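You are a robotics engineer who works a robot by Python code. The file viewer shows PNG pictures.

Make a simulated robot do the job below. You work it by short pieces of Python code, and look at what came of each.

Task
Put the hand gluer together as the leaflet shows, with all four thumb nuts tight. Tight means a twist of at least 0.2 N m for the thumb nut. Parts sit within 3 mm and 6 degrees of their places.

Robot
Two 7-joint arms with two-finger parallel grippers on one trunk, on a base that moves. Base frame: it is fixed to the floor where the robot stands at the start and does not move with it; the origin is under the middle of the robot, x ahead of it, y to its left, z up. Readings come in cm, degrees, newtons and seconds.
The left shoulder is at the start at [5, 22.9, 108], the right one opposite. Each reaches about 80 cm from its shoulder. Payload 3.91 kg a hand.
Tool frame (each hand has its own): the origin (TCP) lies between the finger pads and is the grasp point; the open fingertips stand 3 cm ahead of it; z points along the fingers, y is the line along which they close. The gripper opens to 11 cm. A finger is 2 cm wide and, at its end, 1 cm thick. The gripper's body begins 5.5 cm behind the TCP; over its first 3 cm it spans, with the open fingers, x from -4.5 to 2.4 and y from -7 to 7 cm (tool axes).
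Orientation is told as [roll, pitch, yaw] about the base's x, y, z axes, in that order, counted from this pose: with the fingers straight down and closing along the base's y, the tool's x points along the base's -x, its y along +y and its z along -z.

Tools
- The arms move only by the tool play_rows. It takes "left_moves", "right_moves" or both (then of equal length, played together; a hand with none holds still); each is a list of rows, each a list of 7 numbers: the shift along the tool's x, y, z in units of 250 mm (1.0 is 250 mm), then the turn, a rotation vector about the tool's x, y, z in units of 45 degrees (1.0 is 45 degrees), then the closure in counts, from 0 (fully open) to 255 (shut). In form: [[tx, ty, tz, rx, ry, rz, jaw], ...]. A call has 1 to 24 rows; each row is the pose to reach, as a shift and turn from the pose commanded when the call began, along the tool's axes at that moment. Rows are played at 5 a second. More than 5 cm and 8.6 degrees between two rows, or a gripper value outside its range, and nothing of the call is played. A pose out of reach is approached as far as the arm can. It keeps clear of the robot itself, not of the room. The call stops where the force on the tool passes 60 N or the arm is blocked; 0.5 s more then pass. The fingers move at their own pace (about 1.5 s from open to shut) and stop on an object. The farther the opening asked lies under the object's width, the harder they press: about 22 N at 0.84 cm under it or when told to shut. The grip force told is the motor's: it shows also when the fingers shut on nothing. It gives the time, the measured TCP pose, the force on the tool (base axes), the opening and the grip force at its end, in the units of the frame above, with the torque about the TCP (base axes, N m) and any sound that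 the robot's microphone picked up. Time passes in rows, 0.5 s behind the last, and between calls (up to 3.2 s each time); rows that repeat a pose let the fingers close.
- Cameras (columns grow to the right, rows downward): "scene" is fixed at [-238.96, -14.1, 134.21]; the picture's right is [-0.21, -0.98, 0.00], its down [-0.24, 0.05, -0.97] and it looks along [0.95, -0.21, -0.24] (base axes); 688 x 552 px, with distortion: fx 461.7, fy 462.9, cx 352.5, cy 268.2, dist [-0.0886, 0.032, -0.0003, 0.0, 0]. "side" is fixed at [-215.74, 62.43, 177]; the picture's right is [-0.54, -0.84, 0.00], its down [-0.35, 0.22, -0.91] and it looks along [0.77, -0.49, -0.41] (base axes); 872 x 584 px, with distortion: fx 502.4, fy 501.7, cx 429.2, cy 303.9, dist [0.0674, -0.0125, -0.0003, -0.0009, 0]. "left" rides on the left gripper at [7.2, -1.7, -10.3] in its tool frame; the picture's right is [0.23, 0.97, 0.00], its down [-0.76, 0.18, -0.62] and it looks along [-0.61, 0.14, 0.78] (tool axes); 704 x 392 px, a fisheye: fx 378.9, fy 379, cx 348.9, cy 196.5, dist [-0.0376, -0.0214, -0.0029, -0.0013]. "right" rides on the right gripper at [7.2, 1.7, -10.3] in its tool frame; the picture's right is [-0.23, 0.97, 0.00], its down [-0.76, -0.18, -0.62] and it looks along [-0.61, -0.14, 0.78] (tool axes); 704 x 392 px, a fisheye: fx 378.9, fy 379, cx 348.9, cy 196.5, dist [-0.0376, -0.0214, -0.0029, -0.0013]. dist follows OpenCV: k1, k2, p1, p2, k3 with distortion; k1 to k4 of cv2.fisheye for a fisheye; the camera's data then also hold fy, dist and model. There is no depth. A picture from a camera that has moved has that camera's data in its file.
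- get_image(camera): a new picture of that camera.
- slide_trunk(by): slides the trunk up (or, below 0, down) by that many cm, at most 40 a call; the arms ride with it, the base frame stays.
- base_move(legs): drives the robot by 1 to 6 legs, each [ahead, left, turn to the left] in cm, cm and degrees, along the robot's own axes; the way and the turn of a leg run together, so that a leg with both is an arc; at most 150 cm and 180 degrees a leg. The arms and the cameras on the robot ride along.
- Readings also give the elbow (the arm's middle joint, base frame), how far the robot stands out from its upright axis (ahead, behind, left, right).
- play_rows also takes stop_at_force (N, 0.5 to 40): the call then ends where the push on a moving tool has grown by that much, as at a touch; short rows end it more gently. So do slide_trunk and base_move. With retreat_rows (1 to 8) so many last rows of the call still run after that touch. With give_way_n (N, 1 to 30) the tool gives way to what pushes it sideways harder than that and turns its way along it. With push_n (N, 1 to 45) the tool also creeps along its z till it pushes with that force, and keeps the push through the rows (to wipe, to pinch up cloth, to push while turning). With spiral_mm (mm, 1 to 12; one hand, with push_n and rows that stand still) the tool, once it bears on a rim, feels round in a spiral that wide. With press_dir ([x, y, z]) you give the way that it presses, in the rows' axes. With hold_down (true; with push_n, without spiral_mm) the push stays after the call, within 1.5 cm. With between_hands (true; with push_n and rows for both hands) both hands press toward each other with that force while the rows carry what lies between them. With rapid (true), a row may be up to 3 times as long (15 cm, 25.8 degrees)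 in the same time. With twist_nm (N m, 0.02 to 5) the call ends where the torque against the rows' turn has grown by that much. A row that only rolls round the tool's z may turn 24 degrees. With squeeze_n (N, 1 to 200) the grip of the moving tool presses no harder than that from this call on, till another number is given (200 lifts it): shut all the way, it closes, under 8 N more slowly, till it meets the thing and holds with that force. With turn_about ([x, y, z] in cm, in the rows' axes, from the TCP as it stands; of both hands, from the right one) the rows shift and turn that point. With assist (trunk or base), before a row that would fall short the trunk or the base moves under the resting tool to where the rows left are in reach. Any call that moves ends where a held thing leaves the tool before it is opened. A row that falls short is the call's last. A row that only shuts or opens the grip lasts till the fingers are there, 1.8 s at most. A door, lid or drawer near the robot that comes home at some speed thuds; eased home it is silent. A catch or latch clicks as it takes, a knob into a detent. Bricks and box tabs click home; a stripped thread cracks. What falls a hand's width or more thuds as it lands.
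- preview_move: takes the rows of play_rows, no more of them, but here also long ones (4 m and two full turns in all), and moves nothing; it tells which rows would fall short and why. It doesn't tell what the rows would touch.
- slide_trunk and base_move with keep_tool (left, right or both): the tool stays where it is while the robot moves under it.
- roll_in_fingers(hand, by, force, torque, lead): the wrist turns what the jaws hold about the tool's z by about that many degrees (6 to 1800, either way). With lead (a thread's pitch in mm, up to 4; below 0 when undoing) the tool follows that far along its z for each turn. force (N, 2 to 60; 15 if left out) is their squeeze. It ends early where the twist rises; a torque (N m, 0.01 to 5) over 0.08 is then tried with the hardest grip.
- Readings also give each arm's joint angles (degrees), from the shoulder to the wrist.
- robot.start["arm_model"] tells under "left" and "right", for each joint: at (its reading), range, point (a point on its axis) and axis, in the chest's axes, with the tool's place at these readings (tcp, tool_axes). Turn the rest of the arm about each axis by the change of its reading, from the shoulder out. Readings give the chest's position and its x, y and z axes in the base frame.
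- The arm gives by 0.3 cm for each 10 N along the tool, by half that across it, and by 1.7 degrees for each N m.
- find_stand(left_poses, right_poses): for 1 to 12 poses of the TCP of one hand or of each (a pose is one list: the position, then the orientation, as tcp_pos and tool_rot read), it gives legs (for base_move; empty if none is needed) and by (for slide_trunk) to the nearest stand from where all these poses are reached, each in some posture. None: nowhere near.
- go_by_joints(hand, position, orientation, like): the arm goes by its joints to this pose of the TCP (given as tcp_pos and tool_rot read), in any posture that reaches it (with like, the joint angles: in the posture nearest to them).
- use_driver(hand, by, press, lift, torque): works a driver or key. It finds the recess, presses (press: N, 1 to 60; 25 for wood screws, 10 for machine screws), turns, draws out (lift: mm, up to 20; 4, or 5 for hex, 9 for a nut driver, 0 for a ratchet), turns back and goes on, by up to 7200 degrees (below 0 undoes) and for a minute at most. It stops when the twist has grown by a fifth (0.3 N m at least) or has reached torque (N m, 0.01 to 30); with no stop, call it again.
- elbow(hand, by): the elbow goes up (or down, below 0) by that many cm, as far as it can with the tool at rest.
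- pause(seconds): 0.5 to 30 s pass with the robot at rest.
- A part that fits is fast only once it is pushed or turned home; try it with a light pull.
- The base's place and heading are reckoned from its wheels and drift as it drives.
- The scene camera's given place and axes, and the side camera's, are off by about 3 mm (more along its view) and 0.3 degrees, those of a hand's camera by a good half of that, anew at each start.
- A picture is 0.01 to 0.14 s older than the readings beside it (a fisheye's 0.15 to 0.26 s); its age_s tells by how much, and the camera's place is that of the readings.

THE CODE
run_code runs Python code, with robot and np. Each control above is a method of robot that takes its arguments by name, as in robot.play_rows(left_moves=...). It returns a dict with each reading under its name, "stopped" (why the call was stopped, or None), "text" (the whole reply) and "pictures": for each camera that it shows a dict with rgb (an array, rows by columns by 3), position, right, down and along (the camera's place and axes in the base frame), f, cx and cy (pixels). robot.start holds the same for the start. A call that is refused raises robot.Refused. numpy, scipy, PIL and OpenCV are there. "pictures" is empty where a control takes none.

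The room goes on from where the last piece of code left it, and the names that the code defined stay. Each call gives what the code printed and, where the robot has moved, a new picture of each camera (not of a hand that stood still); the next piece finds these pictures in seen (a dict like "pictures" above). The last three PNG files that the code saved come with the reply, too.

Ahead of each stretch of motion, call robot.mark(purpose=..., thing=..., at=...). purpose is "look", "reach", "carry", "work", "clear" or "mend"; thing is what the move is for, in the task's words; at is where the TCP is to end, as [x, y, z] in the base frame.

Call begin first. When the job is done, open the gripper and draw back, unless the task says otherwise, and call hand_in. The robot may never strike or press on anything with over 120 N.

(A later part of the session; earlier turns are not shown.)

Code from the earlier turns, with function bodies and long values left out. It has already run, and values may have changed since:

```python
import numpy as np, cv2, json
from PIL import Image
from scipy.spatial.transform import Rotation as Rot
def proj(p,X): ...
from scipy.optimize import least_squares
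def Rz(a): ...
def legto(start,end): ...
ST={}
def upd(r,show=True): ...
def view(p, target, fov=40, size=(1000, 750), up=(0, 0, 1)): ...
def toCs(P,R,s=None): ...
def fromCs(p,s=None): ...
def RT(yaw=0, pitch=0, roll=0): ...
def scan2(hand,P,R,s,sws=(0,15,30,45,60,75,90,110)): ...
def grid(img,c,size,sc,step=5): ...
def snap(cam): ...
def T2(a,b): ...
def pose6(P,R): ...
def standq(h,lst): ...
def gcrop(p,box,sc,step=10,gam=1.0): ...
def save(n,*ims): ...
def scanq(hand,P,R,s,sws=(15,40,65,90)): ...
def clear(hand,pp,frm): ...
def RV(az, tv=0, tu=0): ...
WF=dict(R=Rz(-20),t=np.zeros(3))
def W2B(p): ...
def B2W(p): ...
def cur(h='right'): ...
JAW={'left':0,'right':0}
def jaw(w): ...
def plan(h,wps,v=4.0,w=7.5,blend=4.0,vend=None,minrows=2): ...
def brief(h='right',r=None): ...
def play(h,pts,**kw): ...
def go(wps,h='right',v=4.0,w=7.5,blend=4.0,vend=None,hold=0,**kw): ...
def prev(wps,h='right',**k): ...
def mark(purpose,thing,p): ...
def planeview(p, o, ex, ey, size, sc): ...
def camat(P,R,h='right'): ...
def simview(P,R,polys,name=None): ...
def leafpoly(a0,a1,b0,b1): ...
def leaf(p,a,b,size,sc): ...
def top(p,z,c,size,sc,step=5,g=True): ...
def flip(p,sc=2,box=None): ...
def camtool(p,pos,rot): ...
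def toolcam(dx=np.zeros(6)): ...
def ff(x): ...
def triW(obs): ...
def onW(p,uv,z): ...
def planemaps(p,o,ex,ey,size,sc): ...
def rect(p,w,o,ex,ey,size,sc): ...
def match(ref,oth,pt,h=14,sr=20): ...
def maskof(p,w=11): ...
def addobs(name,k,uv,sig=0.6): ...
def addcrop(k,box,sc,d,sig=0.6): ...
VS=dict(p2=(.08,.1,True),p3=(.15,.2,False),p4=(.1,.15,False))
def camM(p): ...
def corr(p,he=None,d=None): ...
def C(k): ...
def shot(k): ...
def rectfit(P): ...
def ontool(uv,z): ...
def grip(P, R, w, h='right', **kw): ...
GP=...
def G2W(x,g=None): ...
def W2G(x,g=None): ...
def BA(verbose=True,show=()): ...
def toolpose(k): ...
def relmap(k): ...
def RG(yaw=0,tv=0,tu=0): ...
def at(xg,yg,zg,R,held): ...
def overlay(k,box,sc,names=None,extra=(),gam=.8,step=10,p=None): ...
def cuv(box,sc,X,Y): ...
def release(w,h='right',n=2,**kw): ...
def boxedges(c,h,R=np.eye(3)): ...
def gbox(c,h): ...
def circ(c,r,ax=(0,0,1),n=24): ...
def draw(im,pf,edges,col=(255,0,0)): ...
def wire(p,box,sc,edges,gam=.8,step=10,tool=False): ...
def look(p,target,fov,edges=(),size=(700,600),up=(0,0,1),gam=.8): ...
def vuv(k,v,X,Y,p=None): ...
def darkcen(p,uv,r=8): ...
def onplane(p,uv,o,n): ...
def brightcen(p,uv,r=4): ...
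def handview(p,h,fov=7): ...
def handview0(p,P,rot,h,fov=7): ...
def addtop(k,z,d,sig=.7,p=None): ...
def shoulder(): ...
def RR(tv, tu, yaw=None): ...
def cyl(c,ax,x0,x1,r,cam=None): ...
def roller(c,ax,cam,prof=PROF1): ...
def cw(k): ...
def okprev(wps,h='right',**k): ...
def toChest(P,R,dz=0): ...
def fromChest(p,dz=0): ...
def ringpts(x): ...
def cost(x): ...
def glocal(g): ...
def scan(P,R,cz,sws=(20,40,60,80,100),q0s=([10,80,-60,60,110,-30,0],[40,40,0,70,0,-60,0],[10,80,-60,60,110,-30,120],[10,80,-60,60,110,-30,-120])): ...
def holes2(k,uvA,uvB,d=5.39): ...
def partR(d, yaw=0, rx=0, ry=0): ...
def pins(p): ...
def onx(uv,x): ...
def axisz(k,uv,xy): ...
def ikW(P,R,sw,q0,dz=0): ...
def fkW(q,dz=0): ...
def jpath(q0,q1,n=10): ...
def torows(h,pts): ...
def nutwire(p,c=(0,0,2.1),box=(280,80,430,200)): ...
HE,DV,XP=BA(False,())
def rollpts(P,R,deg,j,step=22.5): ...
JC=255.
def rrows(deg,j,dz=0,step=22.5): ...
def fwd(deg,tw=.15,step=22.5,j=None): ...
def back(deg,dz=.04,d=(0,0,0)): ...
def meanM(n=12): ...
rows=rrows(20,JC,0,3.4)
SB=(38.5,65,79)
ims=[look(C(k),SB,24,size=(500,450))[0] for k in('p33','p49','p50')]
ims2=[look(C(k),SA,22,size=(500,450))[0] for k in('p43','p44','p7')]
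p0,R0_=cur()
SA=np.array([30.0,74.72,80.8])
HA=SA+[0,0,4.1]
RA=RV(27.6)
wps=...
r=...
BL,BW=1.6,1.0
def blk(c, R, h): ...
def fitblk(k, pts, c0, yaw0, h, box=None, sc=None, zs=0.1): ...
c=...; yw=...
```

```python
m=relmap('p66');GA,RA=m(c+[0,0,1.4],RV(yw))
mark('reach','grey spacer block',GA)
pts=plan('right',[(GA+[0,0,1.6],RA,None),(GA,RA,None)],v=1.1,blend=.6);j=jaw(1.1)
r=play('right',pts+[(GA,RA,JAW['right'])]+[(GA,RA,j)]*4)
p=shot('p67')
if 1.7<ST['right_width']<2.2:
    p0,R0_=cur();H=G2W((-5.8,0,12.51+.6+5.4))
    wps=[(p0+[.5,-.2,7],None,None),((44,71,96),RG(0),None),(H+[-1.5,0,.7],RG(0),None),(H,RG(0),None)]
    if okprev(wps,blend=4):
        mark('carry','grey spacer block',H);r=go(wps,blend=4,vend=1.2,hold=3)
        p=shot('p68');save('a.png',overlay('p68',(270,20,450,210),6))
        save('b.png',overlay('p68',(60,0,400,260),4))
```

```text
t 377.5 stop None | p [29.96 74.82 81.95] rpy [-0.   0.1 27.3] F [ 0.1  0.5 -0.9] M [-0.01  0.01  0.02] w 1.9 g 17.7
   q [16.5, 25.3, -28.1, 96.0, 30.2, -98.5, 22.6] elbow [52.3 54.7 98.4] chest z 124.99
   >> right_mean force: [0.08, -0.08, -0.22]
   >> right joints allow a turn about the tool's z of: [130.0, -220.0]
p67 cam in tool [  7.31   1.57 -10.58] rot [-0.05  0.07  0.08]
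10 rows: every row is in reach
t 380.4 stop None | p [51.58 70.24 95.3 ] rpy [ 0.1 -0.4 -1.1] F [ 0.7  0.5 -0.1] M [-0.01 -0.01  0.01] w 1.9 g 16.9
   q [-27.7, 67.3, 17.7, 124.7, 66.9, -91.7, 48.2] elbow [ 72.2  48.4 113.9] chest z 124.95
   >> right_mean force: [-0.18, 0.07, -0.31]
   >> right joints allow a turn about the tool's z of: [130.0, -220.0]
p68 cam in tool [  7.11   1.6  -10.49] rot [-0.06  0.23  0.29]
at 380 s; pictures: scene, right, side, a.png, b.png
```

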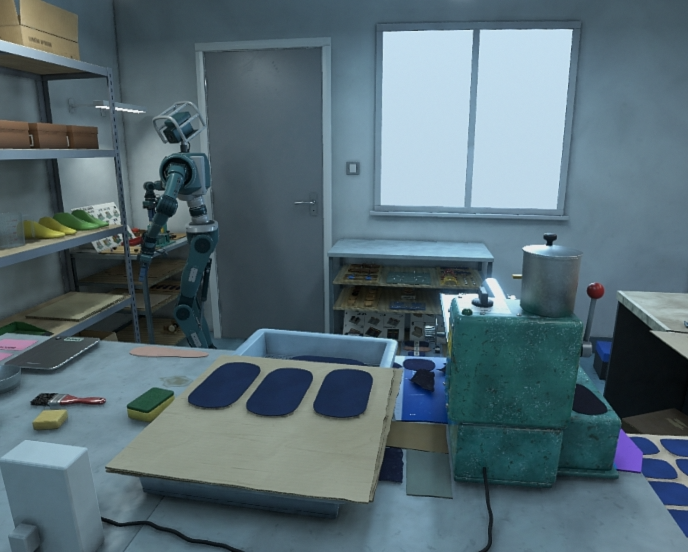

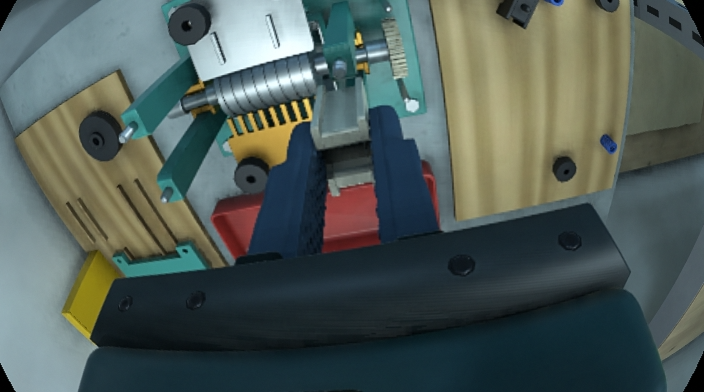

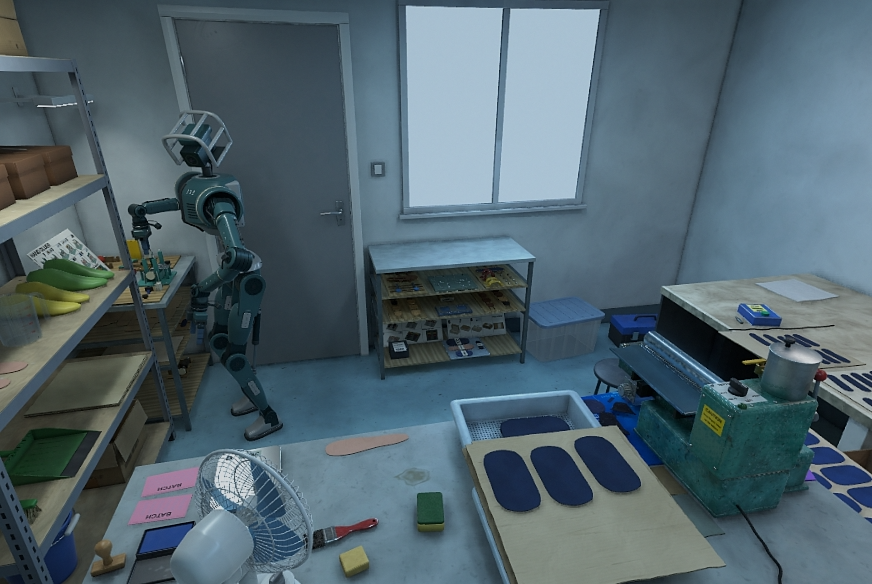

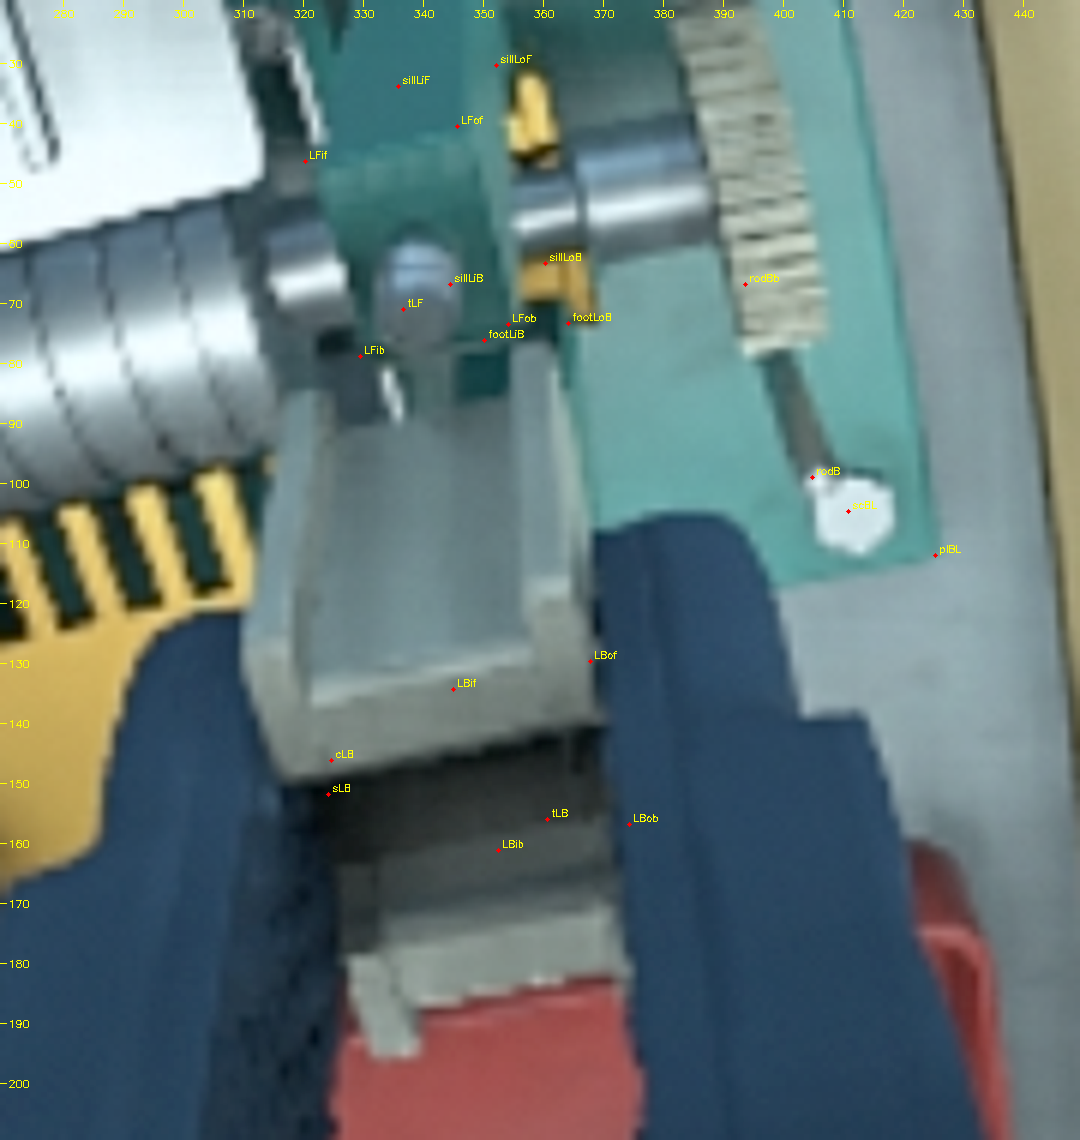

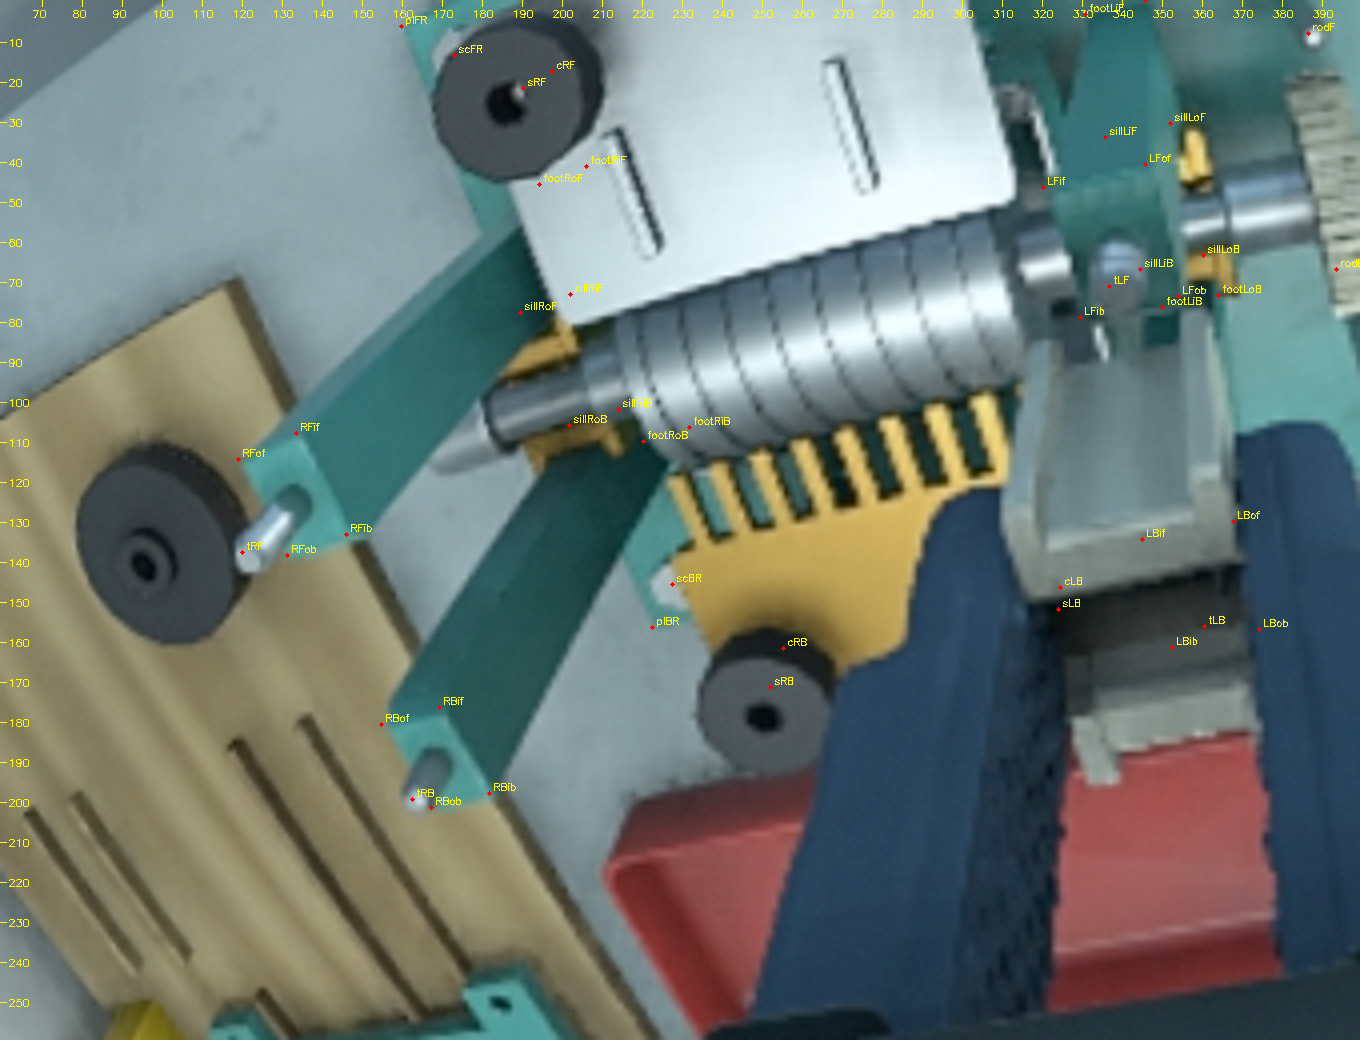

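```python
k='p68';VS[k]=(.11,.18,False)
addcrop(k,(270,20),6,dict(LFif=(317,170),LFof=(471,137),tLF=(418,322),scBL=(854,514),plBL=(941,560),rodB=(821,483)))
addcrop(k,(60,0),4,dict(RFof=(245,466),RFif=(304,441),RFib=(353,541),tRF=(249,561),RBof=(387,729),RBif=(445,712),RBib=(495,798),tRB=(417,804),rodF=(1313,38)),sig=.7)
HE,DV,XP=BA(False,());pt,Rt=toolpose(k);print(DV[k],W2G(pt),Rz(-GP['yaw'])@Rt[:,2])
MB=np.array([[0,-1,0],[-1,0,0],[0,0,-1.]])  # block axes (across, along, up) in the tool frame
def fitheld(pts,h,ztop,box,sc):
    L=np.array([[a*BW,l*BL,0 if t else -h] for a,l,t in pts]);U=np.array([cuv(box,sc,*q) for q in pts.values()]);tc=toolcam(HE)
    Rf=lambda x:Rot.from_rotvec(np.radians(x[3:6])).as_matrix()@MB
    f=lambda x:np.r_[(proj(tc,L@Rf(x).T+x[:3])-U).ravel(),(x[2]-ztop)/.15*.6,x[1]/.04*.6,x[3]/.3*.6,x[4]/.6*.6,x[5]/.3*.6]
    s=least_squares(f,[0,0,ztop,0,0,0]);print('held',np.round(s.x,2),'res',np.round(s.fun,1));return s.x[:3],Rf(s.x)
hc,hR=fitheld({(1,-1,1):(238,652),(-1,-1,1):(586,584),(1,1,1):(371,1064),(1,-1,0):(287,393),(-1,-1,0):(557,339)},4.0,1.25,(270,20),6)
hb=hc+hR@[0,0,-4];print('bottom',W2G(pt+Rt@hb),'axes',np.round(Rz(-GP['yaw'])@Rt@hR,3))
def posts():
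    return sum([gbox((sx*GP['a'],sy*(GP['ys']+GP['yo'])/2,GP['H']/2),(GP['t'],(GP['yo']-GP['ys'])/2,GP['H']/2)) for sx in(-1,1) for sy in(-1,1)],[])
save('a.png',wire(C(k),(290,20,400,210),6,blk(pt+Rt@hc,Rt@hR,4)+posts()))
```

```text
[ 0.02 -0.11 -0.01  0.04  0.   -0.07] [-5.65 -0.24 18.51] [-0.  0. -1.]
held [-0.12 -0.01  1.26 -0.06  0.32  0.39] res [ 0.5 -0.2 -1.1 -0.3  0.8  0.8  0.2  0.1 -0.2 -0.3  0.1 -0.2 -0.1  0.3  0.8]
bottom [-5.66 -0.12 13.25] axes [[ 1.    0.01  0.  ]
 [-0.01  1.    0.  ]
 [-0.   -0.    1.  ]]
at 380 s; pictures: a.png
```

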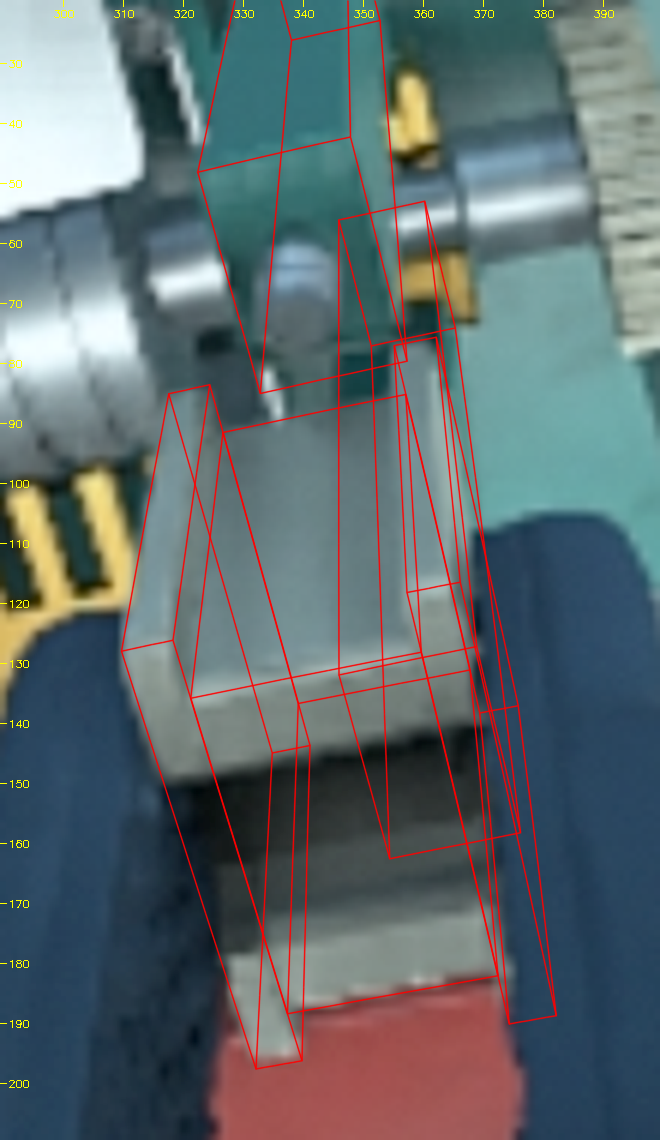

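```python
def insert(k,held,hRm,x,y,z0,z1,thing,f=5,v=.5,vend=None,R=None):
    m=relmap(k);R=Rz(GP['yaw'])@hRm.T if R is None else R
    A=m(at(x,y,z0,R,held),R);B=m(at(x,y,z1,R,held),R)
    p0,R0_=cur()
    pts=[((p0+A[0])/2,A[1],JAW['right']),(A[0],A[1],JAW['right'])]
    n=max(2,int(np.ceil((z0-z1)/v)));pts+=[(A[0]+(B[0]-A[0])*(i+1)/n,A[1],JAW['right']) for i in range(n)]
    t=robot.preview_move(right_moves=torows('right',pts[:24]))['text']
    if 'every row' not in t: print(t);return None
    mark('carry',thing,B[0]);return play('right',pts+[pts[-1]],stop_at_force=f)
r=insert('p68',hb,hR,-5.8,0,13.0,4.2,'grey spacer block',v=.45)
p=shot('p69');pt,Rt=toolpose('p69');print(W2G(pt+Rt@hb));save('a.png',overlay('p69',(100,0,560,270),3.3))
```

```text
t 385.2 stop None | p [51.55 70.3  86.53] rpy [ 0.2 -0.4 -0.6] F [0.4 1.1 3.9] M [-0.01 -0.05  0.  ] w 1.9 g 17.9
   q [-21.5, 63.0, -0.6, 115.8, 56.5, -80.7, 45.8] elbow [ 71.4  48.4 111.2] chest z 125.0
   >> right joints allow a turn about the tool's z of: [180.0, -230.0]
p69 cam in tool [  7.17   1.63 -10.42] rot [ 0.08 -0.01  0.25]
[-5.75  0.03  4.46]
at 385 s; pictures: scene, right, side, a.png
```

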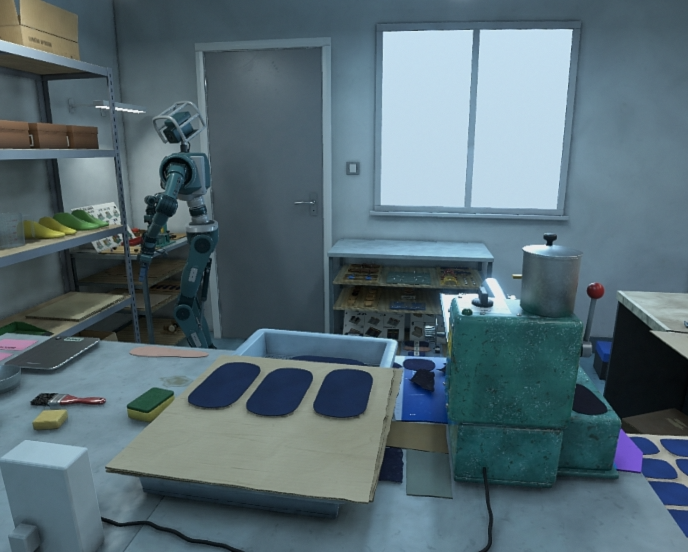

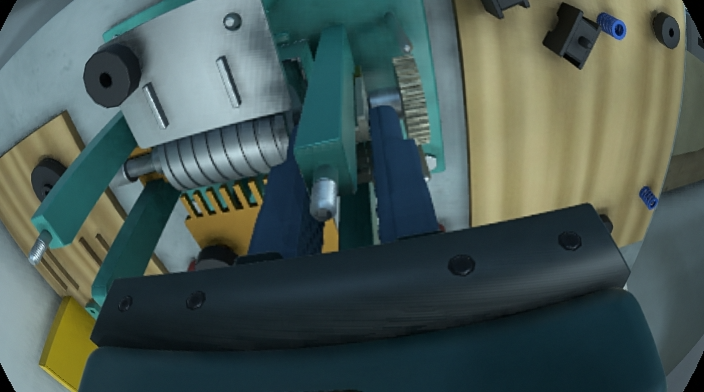

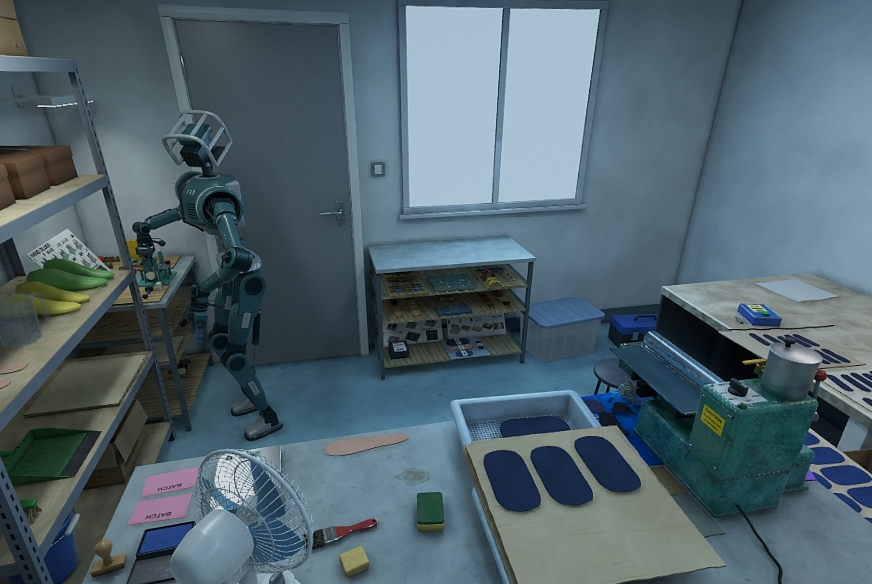

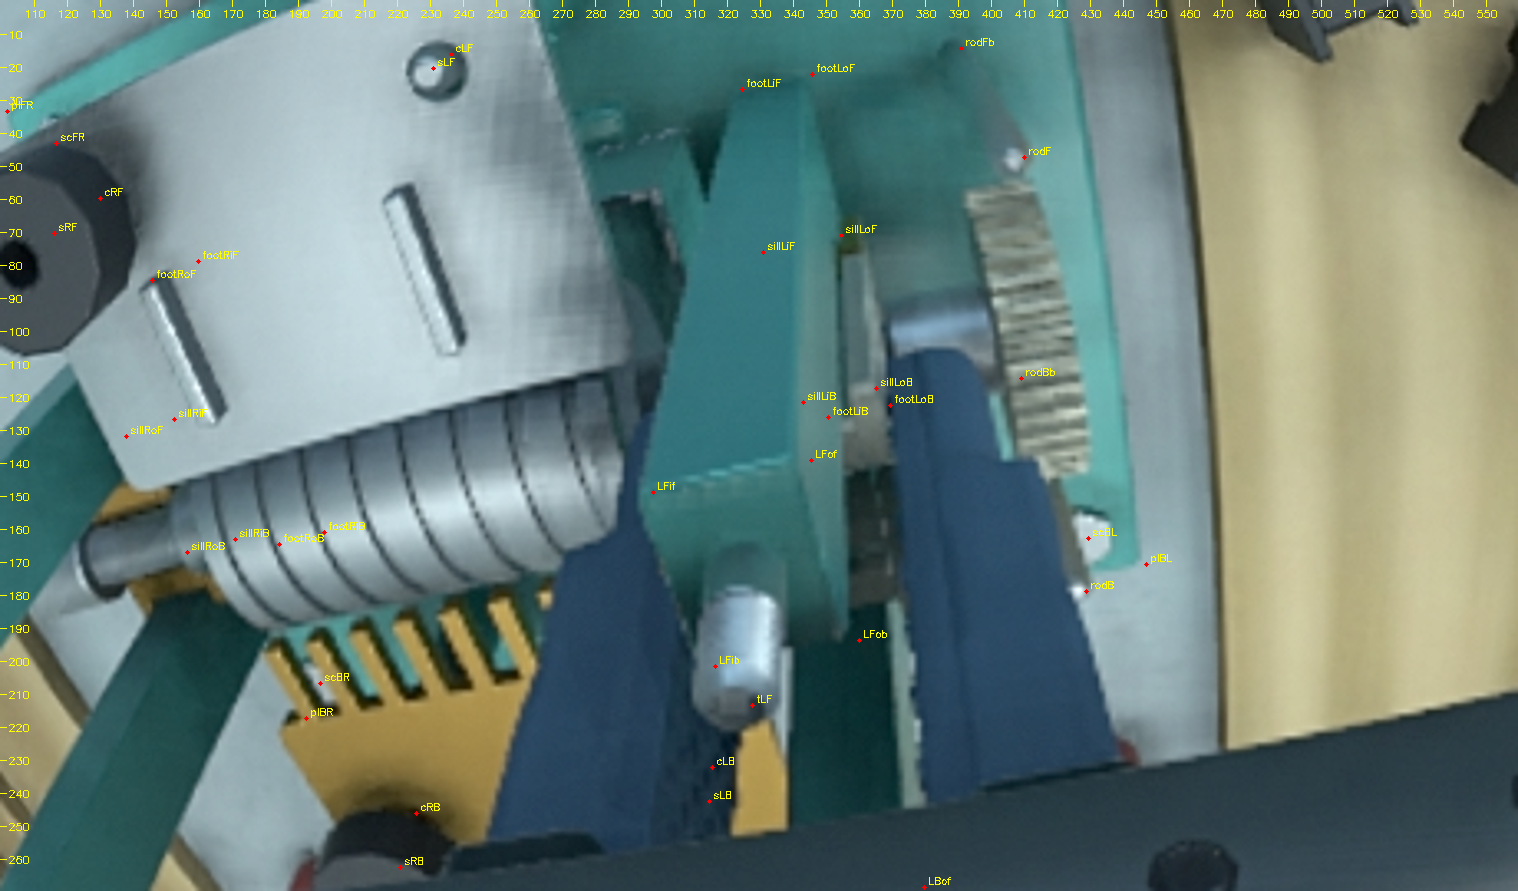

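```python
save('a.png',gcrop(C('p50'),(80,100,260,270),6.5,gam=.6))
save('b.png',gcrop(C('p34'),(560,0,704,130),8,gam=.6))
save('c.png',gcrop(C('p69'),(470,0,704,90),6,gam=.6))
```

```text
at 385 s; pictures: a.png, b.png, c.png
```

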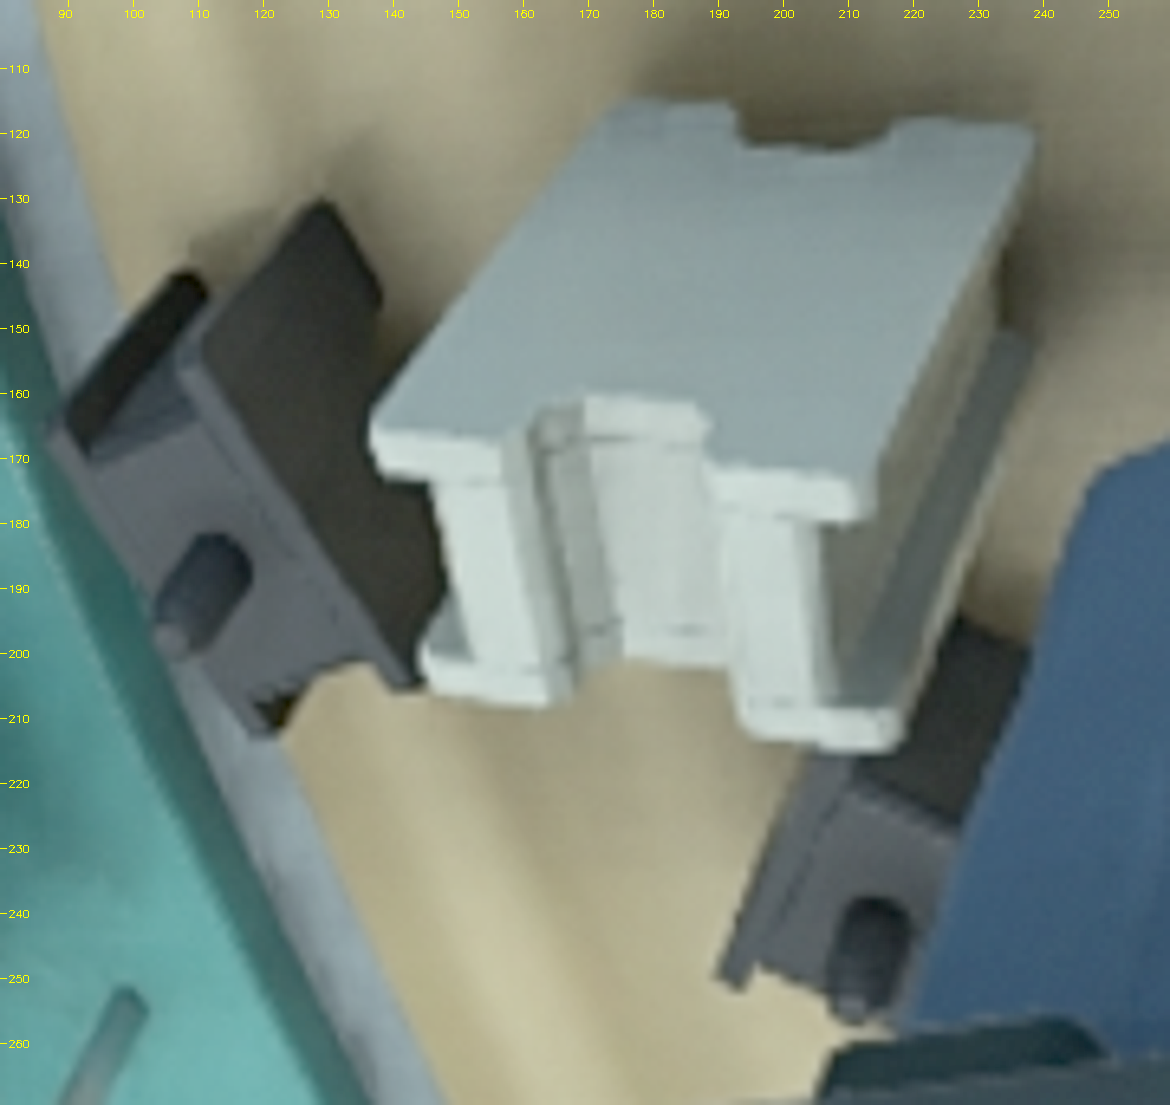

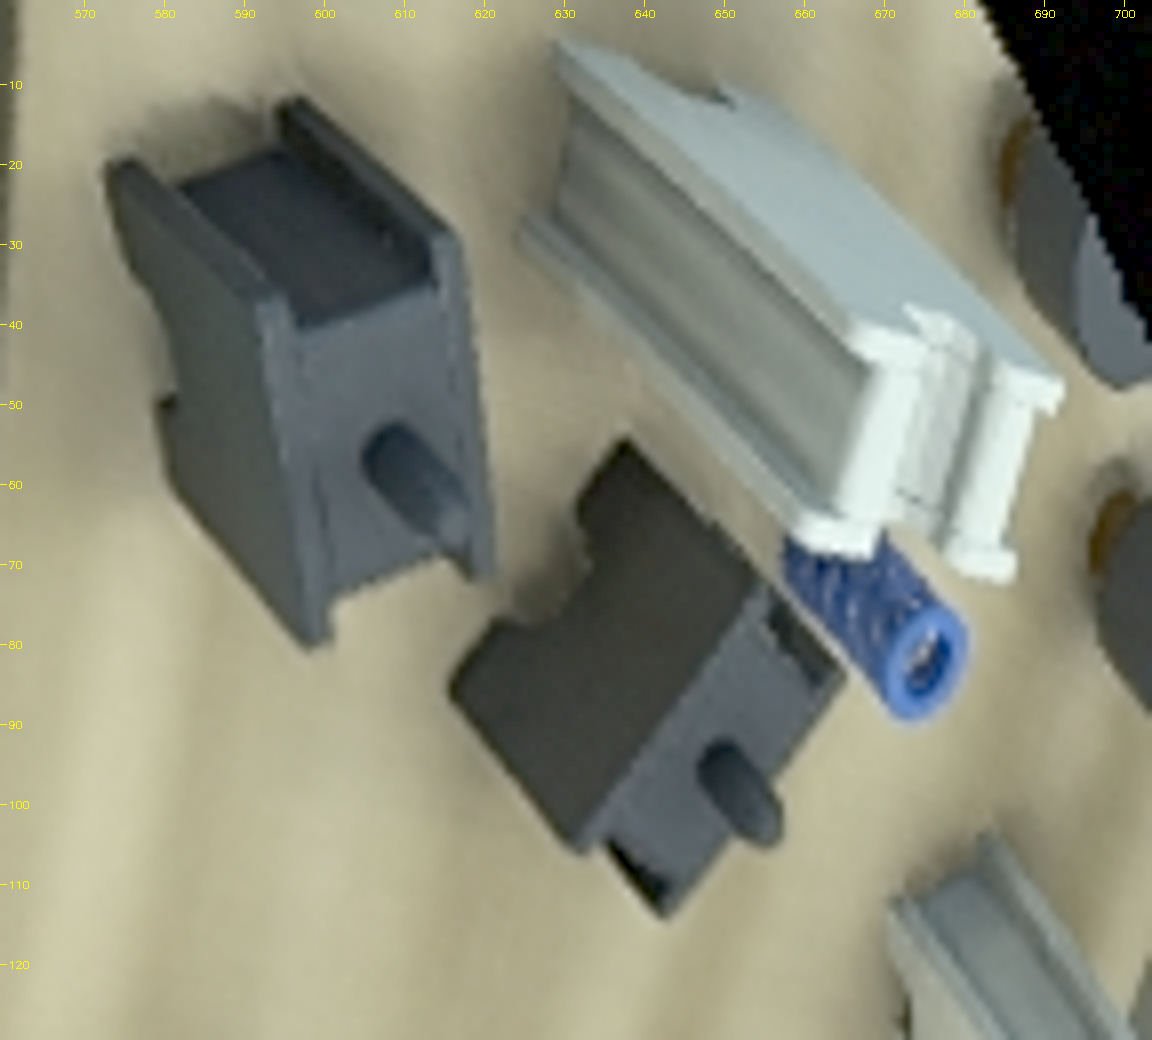

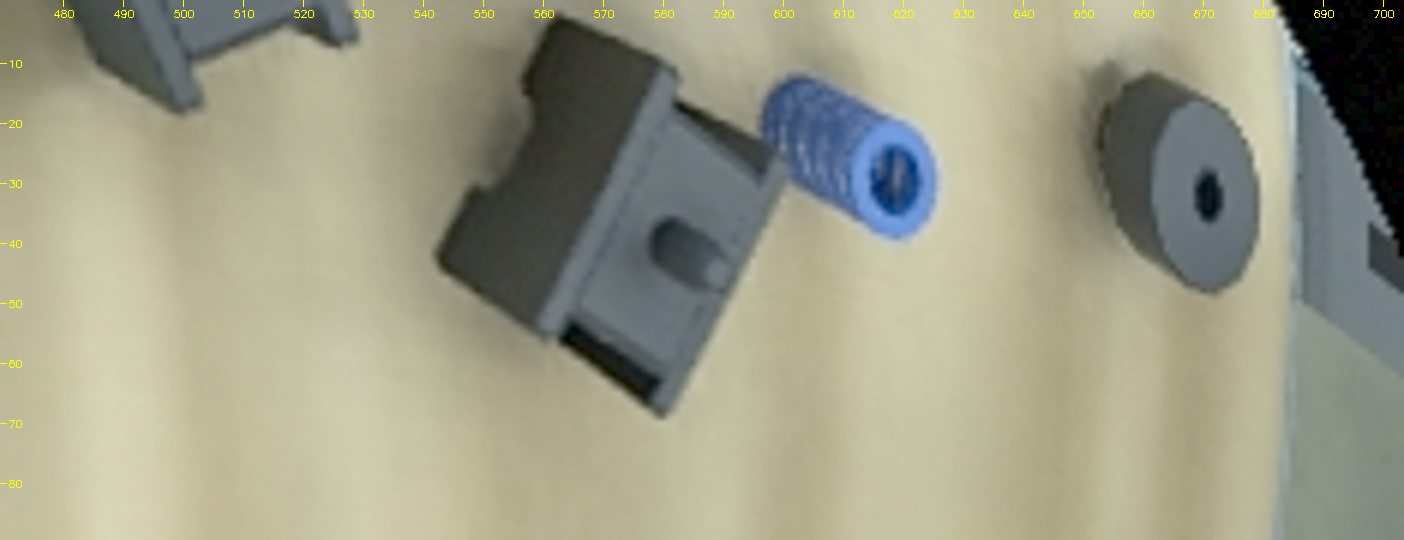

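```python
SB,ywB=fitblk('p50',{(-1,-1,1):(368,428),(-1,1,1):(866,478),(1,-1,1):(418,696),(1,1,1):(898,756),(-1,-1,0):(618,96),(-1,1,0):(1038,120)},(38.5,65,80.8),90,4.0,(80,100),6.5)
for h in(2.0,2.2,2.4):
    print(h)
    K1,yw1=fitblk('p34',{(1,-1,1):(257,300),(-1,-1,1):(460,235),(1,1,1):(305,655),(-1,1,1):(497,578),(1,-1,0):(103,165),(-1,-1,0):(300,95),(1,1,0):(168,485)},(43,66,76.8+h),15,h,(560,0),8,zs=.2)
    K2,yw2=fitblk('p69',{(1,-1,1):(668,62),(-1,-1,1):(793,160),(1,1,1):(533,332),(-1,1,1):(664,421),(1,-1,0):(555,12),(1,1,0):(432,262)},(38.3,69,76.8+h),-30,h,(470,0),6,zs=.2)
print('spring1',triW([(C('p69'),cuv((470,0),6,895,180)),(C('p34'),cuv((560,0),8,925,658)),(C('p49'),(316,209.5)),(C('p55'),cuv((60,170),5,90,297))]))
print('spring2',triW([(C('p66'),(350.5,245)),(C('p44'),(629,217)),(C('p43'),(616,200))]))
print('pin K2',triW([(C('p69'),cuv((470,0),6,716,271)),(C('p34'),cuv((560,0),8,765,826)),(C('p50'),cuv((80,100),6.5,853,1008))]))
print('pin K1',triW([(C('p34'),cuv((560,0),8,452,520)),(C('p50'),cuv((80,100),6.5,175,638))]))
```

```text
fit [38.05 65.06 80.81 82.53] res [-1.1 -0.4  0.4 -0.3  1.  -0.4  0.1 -0.2 -1.2  0.3  0.6  1.1  0.1]
2.0
fit [42.51 66.23 78.74 16.56] res [-0.7  0.5  0.  -0.9 -0.8 -0.3 -0.4 -0.6  0.4 -0.2  1.1 -0.3  0.4  1.8 -0.2]
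fit [ 37.96  69.62  78.65 -33.  ] res [-1.  -0.7  0.5  0.5 -0.9 -0.3  0.3  0.1  0.7 -0.2  0.5  0.6 -0.4]
2.2
fit [42.33 66.38 78.59 16.51] res [ 0.2  1.3  0.5  0.  -0.1  0.  -0.1 -0.2 -0.2 -0.9  0.1 -0.8 -0.3  0.5 -1.2]
fit [ 37.89  69.66  78.59 -32.93] res [-0.5 -0.3  0.8  0.8 -0.3 -0.   0.8  0.3 -0.4 -0.5 -0.3 -0.2 -1.2]
2.4
fit [42.14 66.55 78.43 16.45] res [ 1.   2.1  1.   1.   0.5  0.2  0.2  0.1 -0.8 -1.5 -1.  -1.2 -1.  -0.8 -2.3]
fit [ 37.81  69.7   78.52 -32.87] res [-0.1  0.1  1.1  1.1  0.3  0.2  1.3  0.4 -1.5 -0.8 -1.1 -0.9 -2. ]
spring1 ([34.55, 69.06, 78.43], [[0.9, -0.1], [-1.1, 0.8], [-0.1, -1.4], [-0.0, 0.6]])
spring2 ([27.47, 84.63, 78.52], [[0.6, -1.7], [-0.1, 1.5], [0.1, 0.5]])
pin K2 ([38.03, 69.52, 79.78], [[1.3, 0.1], [-0.5, 0.9], [-0.5, -1.7]])
pin K1 ([42.61, 66.17, 79.82], [[0.2, 0.9], [-0.0, -1.1]])
at 385 s; pictures: none, as the robot has not moved
```

```python
p0,R0_=cur();mark('clear','grey spacer block',p0+[0,0,7]);r=release(2.8,n=1)
p0,R0_=cur();HB=SB+[0,0,4.0];RB=RV(ywB)
wps=[(p0+[0,0,8.3],None,None),((45,68.5,94),RV(25),jaw(3.3)),((38.8,65.3,88.5),RB,None),(HB,RB,None)]
if okprev(wps,blend=2):
    mark('reach','grey spacer block',HB);r=go(wps,blend=2,vend=2,hold=3)
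    p=shot('p70');print(toolpose('p70'));save('a.png',wire(p,(290,40,410,170),8,blk(SB,Rz(ywB),4)))
```

```text
t 385.8 stop None | p [51.47 70.2  86.47] rpy [ 0.2 -0.4 -0.6] F [ 0.2 -0.3  0.8] M [-0.01 -0.01  0.01] w 2.8 g 0.1
   q [-21.8, 63.0, -0.6, 115.9, 56.3, -80.5, 45.9] elbow [ 71.3  48.1 111.5] chest z 124.99
   >> right_mean force: [-0.1, 0.81, 0.79]
   >> right joints allow a turn about the tool's z of: [180.0, -230.0]
16 rows: every row is in reach
t 389.9 stop None | p [37.99 65.14 84.57] rpy [ 0.1  0.3 82.5] F [-0.4  0.1 -0.2] M [-0.02 -0.03  0.02] w 3.35 g 0.2
   q [7.6, 54.7, -40.1, 122.4, 44.9, -87.6, -12.1] elbow [ 65.6  53.7 106.4] chest z 124.99
   >> right_mean force: [0.37, 0.13, -0.05]
   >> right joints allow a turn about the tool's z of: [230.0, -170.0]
p70 cam in tool [  7.34   1.65 -10.37] rot [0.08 0.13 0.08]
(array([38.14, 65.13, 84.49]), array([[ 0.99, -0.13,  0.01],
       [-0.13, -0.99, -0.  ],
       [ 0.01,  0.  , -1.  ]]))
at 390 s; pictures: scene, right, side, a.png
```

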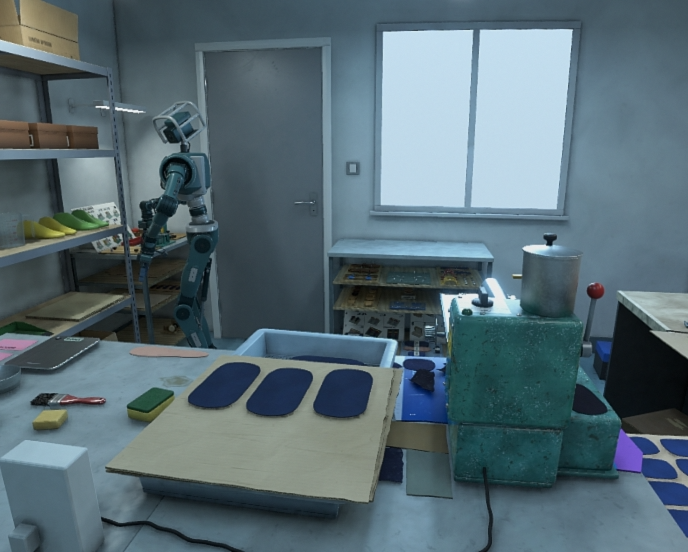

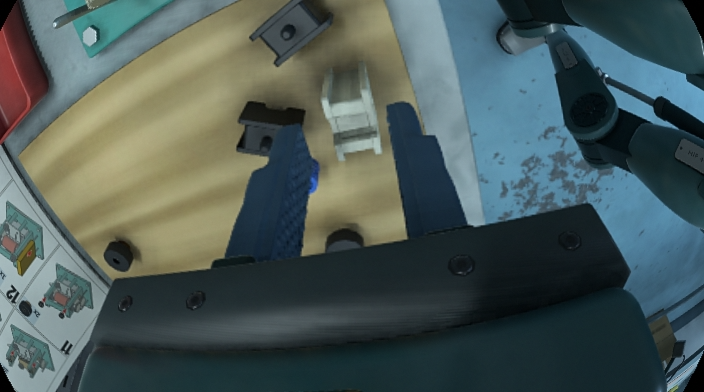

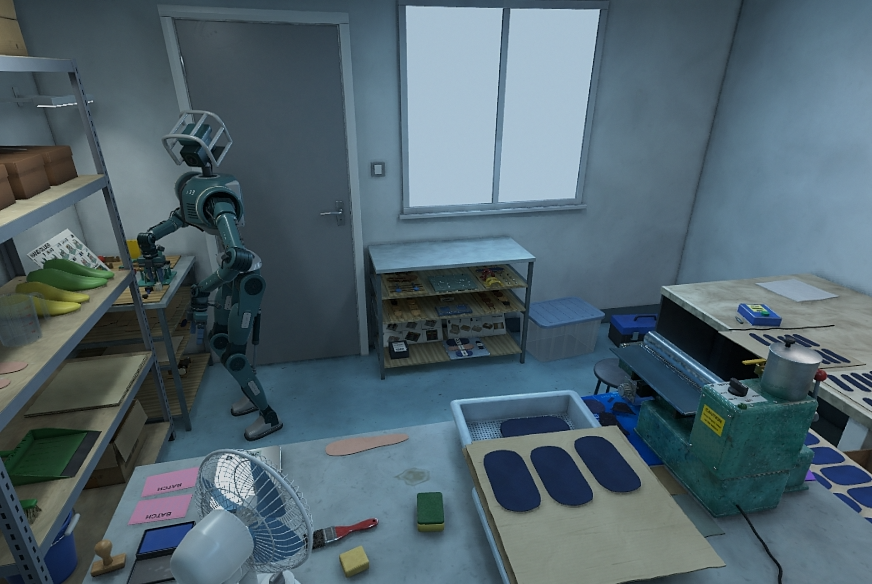

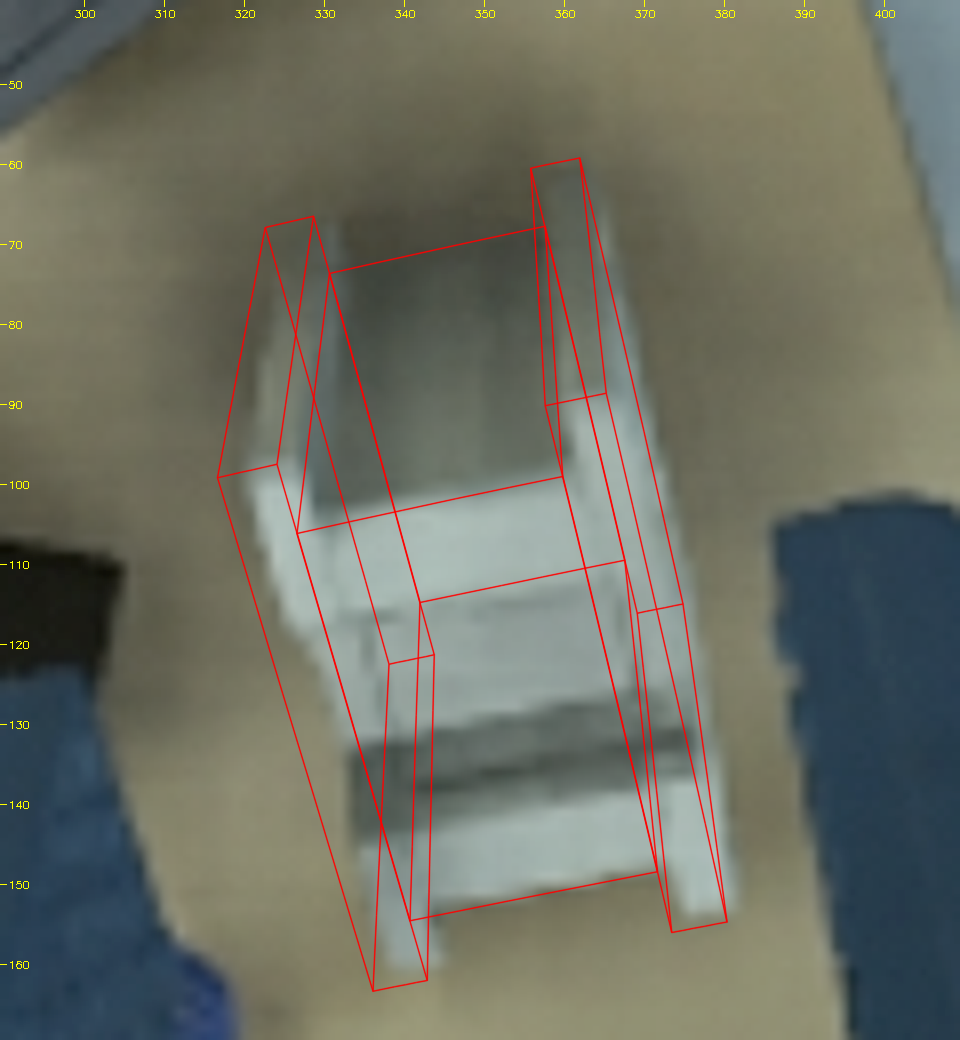

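```python
c,yw=fitblk('p70',{(1,-1,1):(245,463),(-1,-1,1):(622,385),(1,1,1):(390,975),(-1,1,1):(742,906),(1,-1,0):(287,222),(-1,-1,0):(598,160)},SB,ywB,4.0,(290,40),8)
m=relmap('p70');GA,RA=m(c+[0,0,1.4],RV(yw))
mark('reach','grey spacer block',GA)
pts=plan('right',[(GA+[0,0,1.6],RA,None),(GA,RA,None)],v=1.1,blend=.6);j=jaw(1.1)
r=play('right',pts+[(GA,RA,JAW['right'])]+[(GA,RA,j)]*4)
p=shot('p71')
if 1.7<ST['right_width']<2.2:
    p0,R0_=cur();H=G2W((5.8,0,12.51+.6+5.35))
    wps=[(p0+[.5,-.2,7],None,None),((47,65,96.6),RG(40),None),(H+[-2,-.8,1.7],RG(0),None),(H,RG(0),None)]
    if okprev(wps,blend=3):
        mark('carry','grey spacer block',H);r=go(wps,blend=3,vend=1.2,hold=3)
        p=shot('p72');save('a.png',overlay('p72',(270,20,450,210),6))
        save('b.png',overlay('p72',(400,0,660,200),5.5))
```

```text
fit [37.99 64.97 80.64 82.19] res [-0.4  0.4  0.7  0.   0.   0.2 -0.   0.4 -0.3 -0.2 -0.1 -0.8 -1.1]
t 392.3 stop None | p [37.86 65.09 82.13] rpy [ 0.3 -0.3 82.1] F [-1.4 -0.7 -0.4] M [-0.01 -0.    0.  ] w 1.95 g 18.5
   q [6.3, 53.0, -41.5, 118.9, 42.4, -84.2, -12.8] elbow [ 65.3  53.2 105.5] chest z 124.99
   >> right_mean force: [-0.21, 0.01, 0.36]
   >> right joints allow a turn about the tool's z of: [220.0, -170.0]
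p71 cam in tool [  7.33   1.78 -10.42] rot [0.1  0.24 0.1 ]
16 rows: every row is in reach
t 396.6 stop None | p [63.1  70.1  95.43] rpy [-0.2 -0.1 -1. ] F [ 0.9 -0.5  0.1] M [ 0.01 -0.04  0.01] w 1.95 g 17.8
   q [3.5, 115.9, -49.8, 115.1, 100.7, -39.6, 30.0] elbow [ 70.6  52.  137.5] chest z 124.95
   >> right_mean force: [0.16, -0.09, -0.23]
   >> right joints allow a turn about the tool's z of: [190.0, -200.0]
p72 cam in tool [  7.18   1.64 -10.34] rot [0.07 0.15 0.18]
at 397 s; pictures: scene, right, side, a.png, b.png
```

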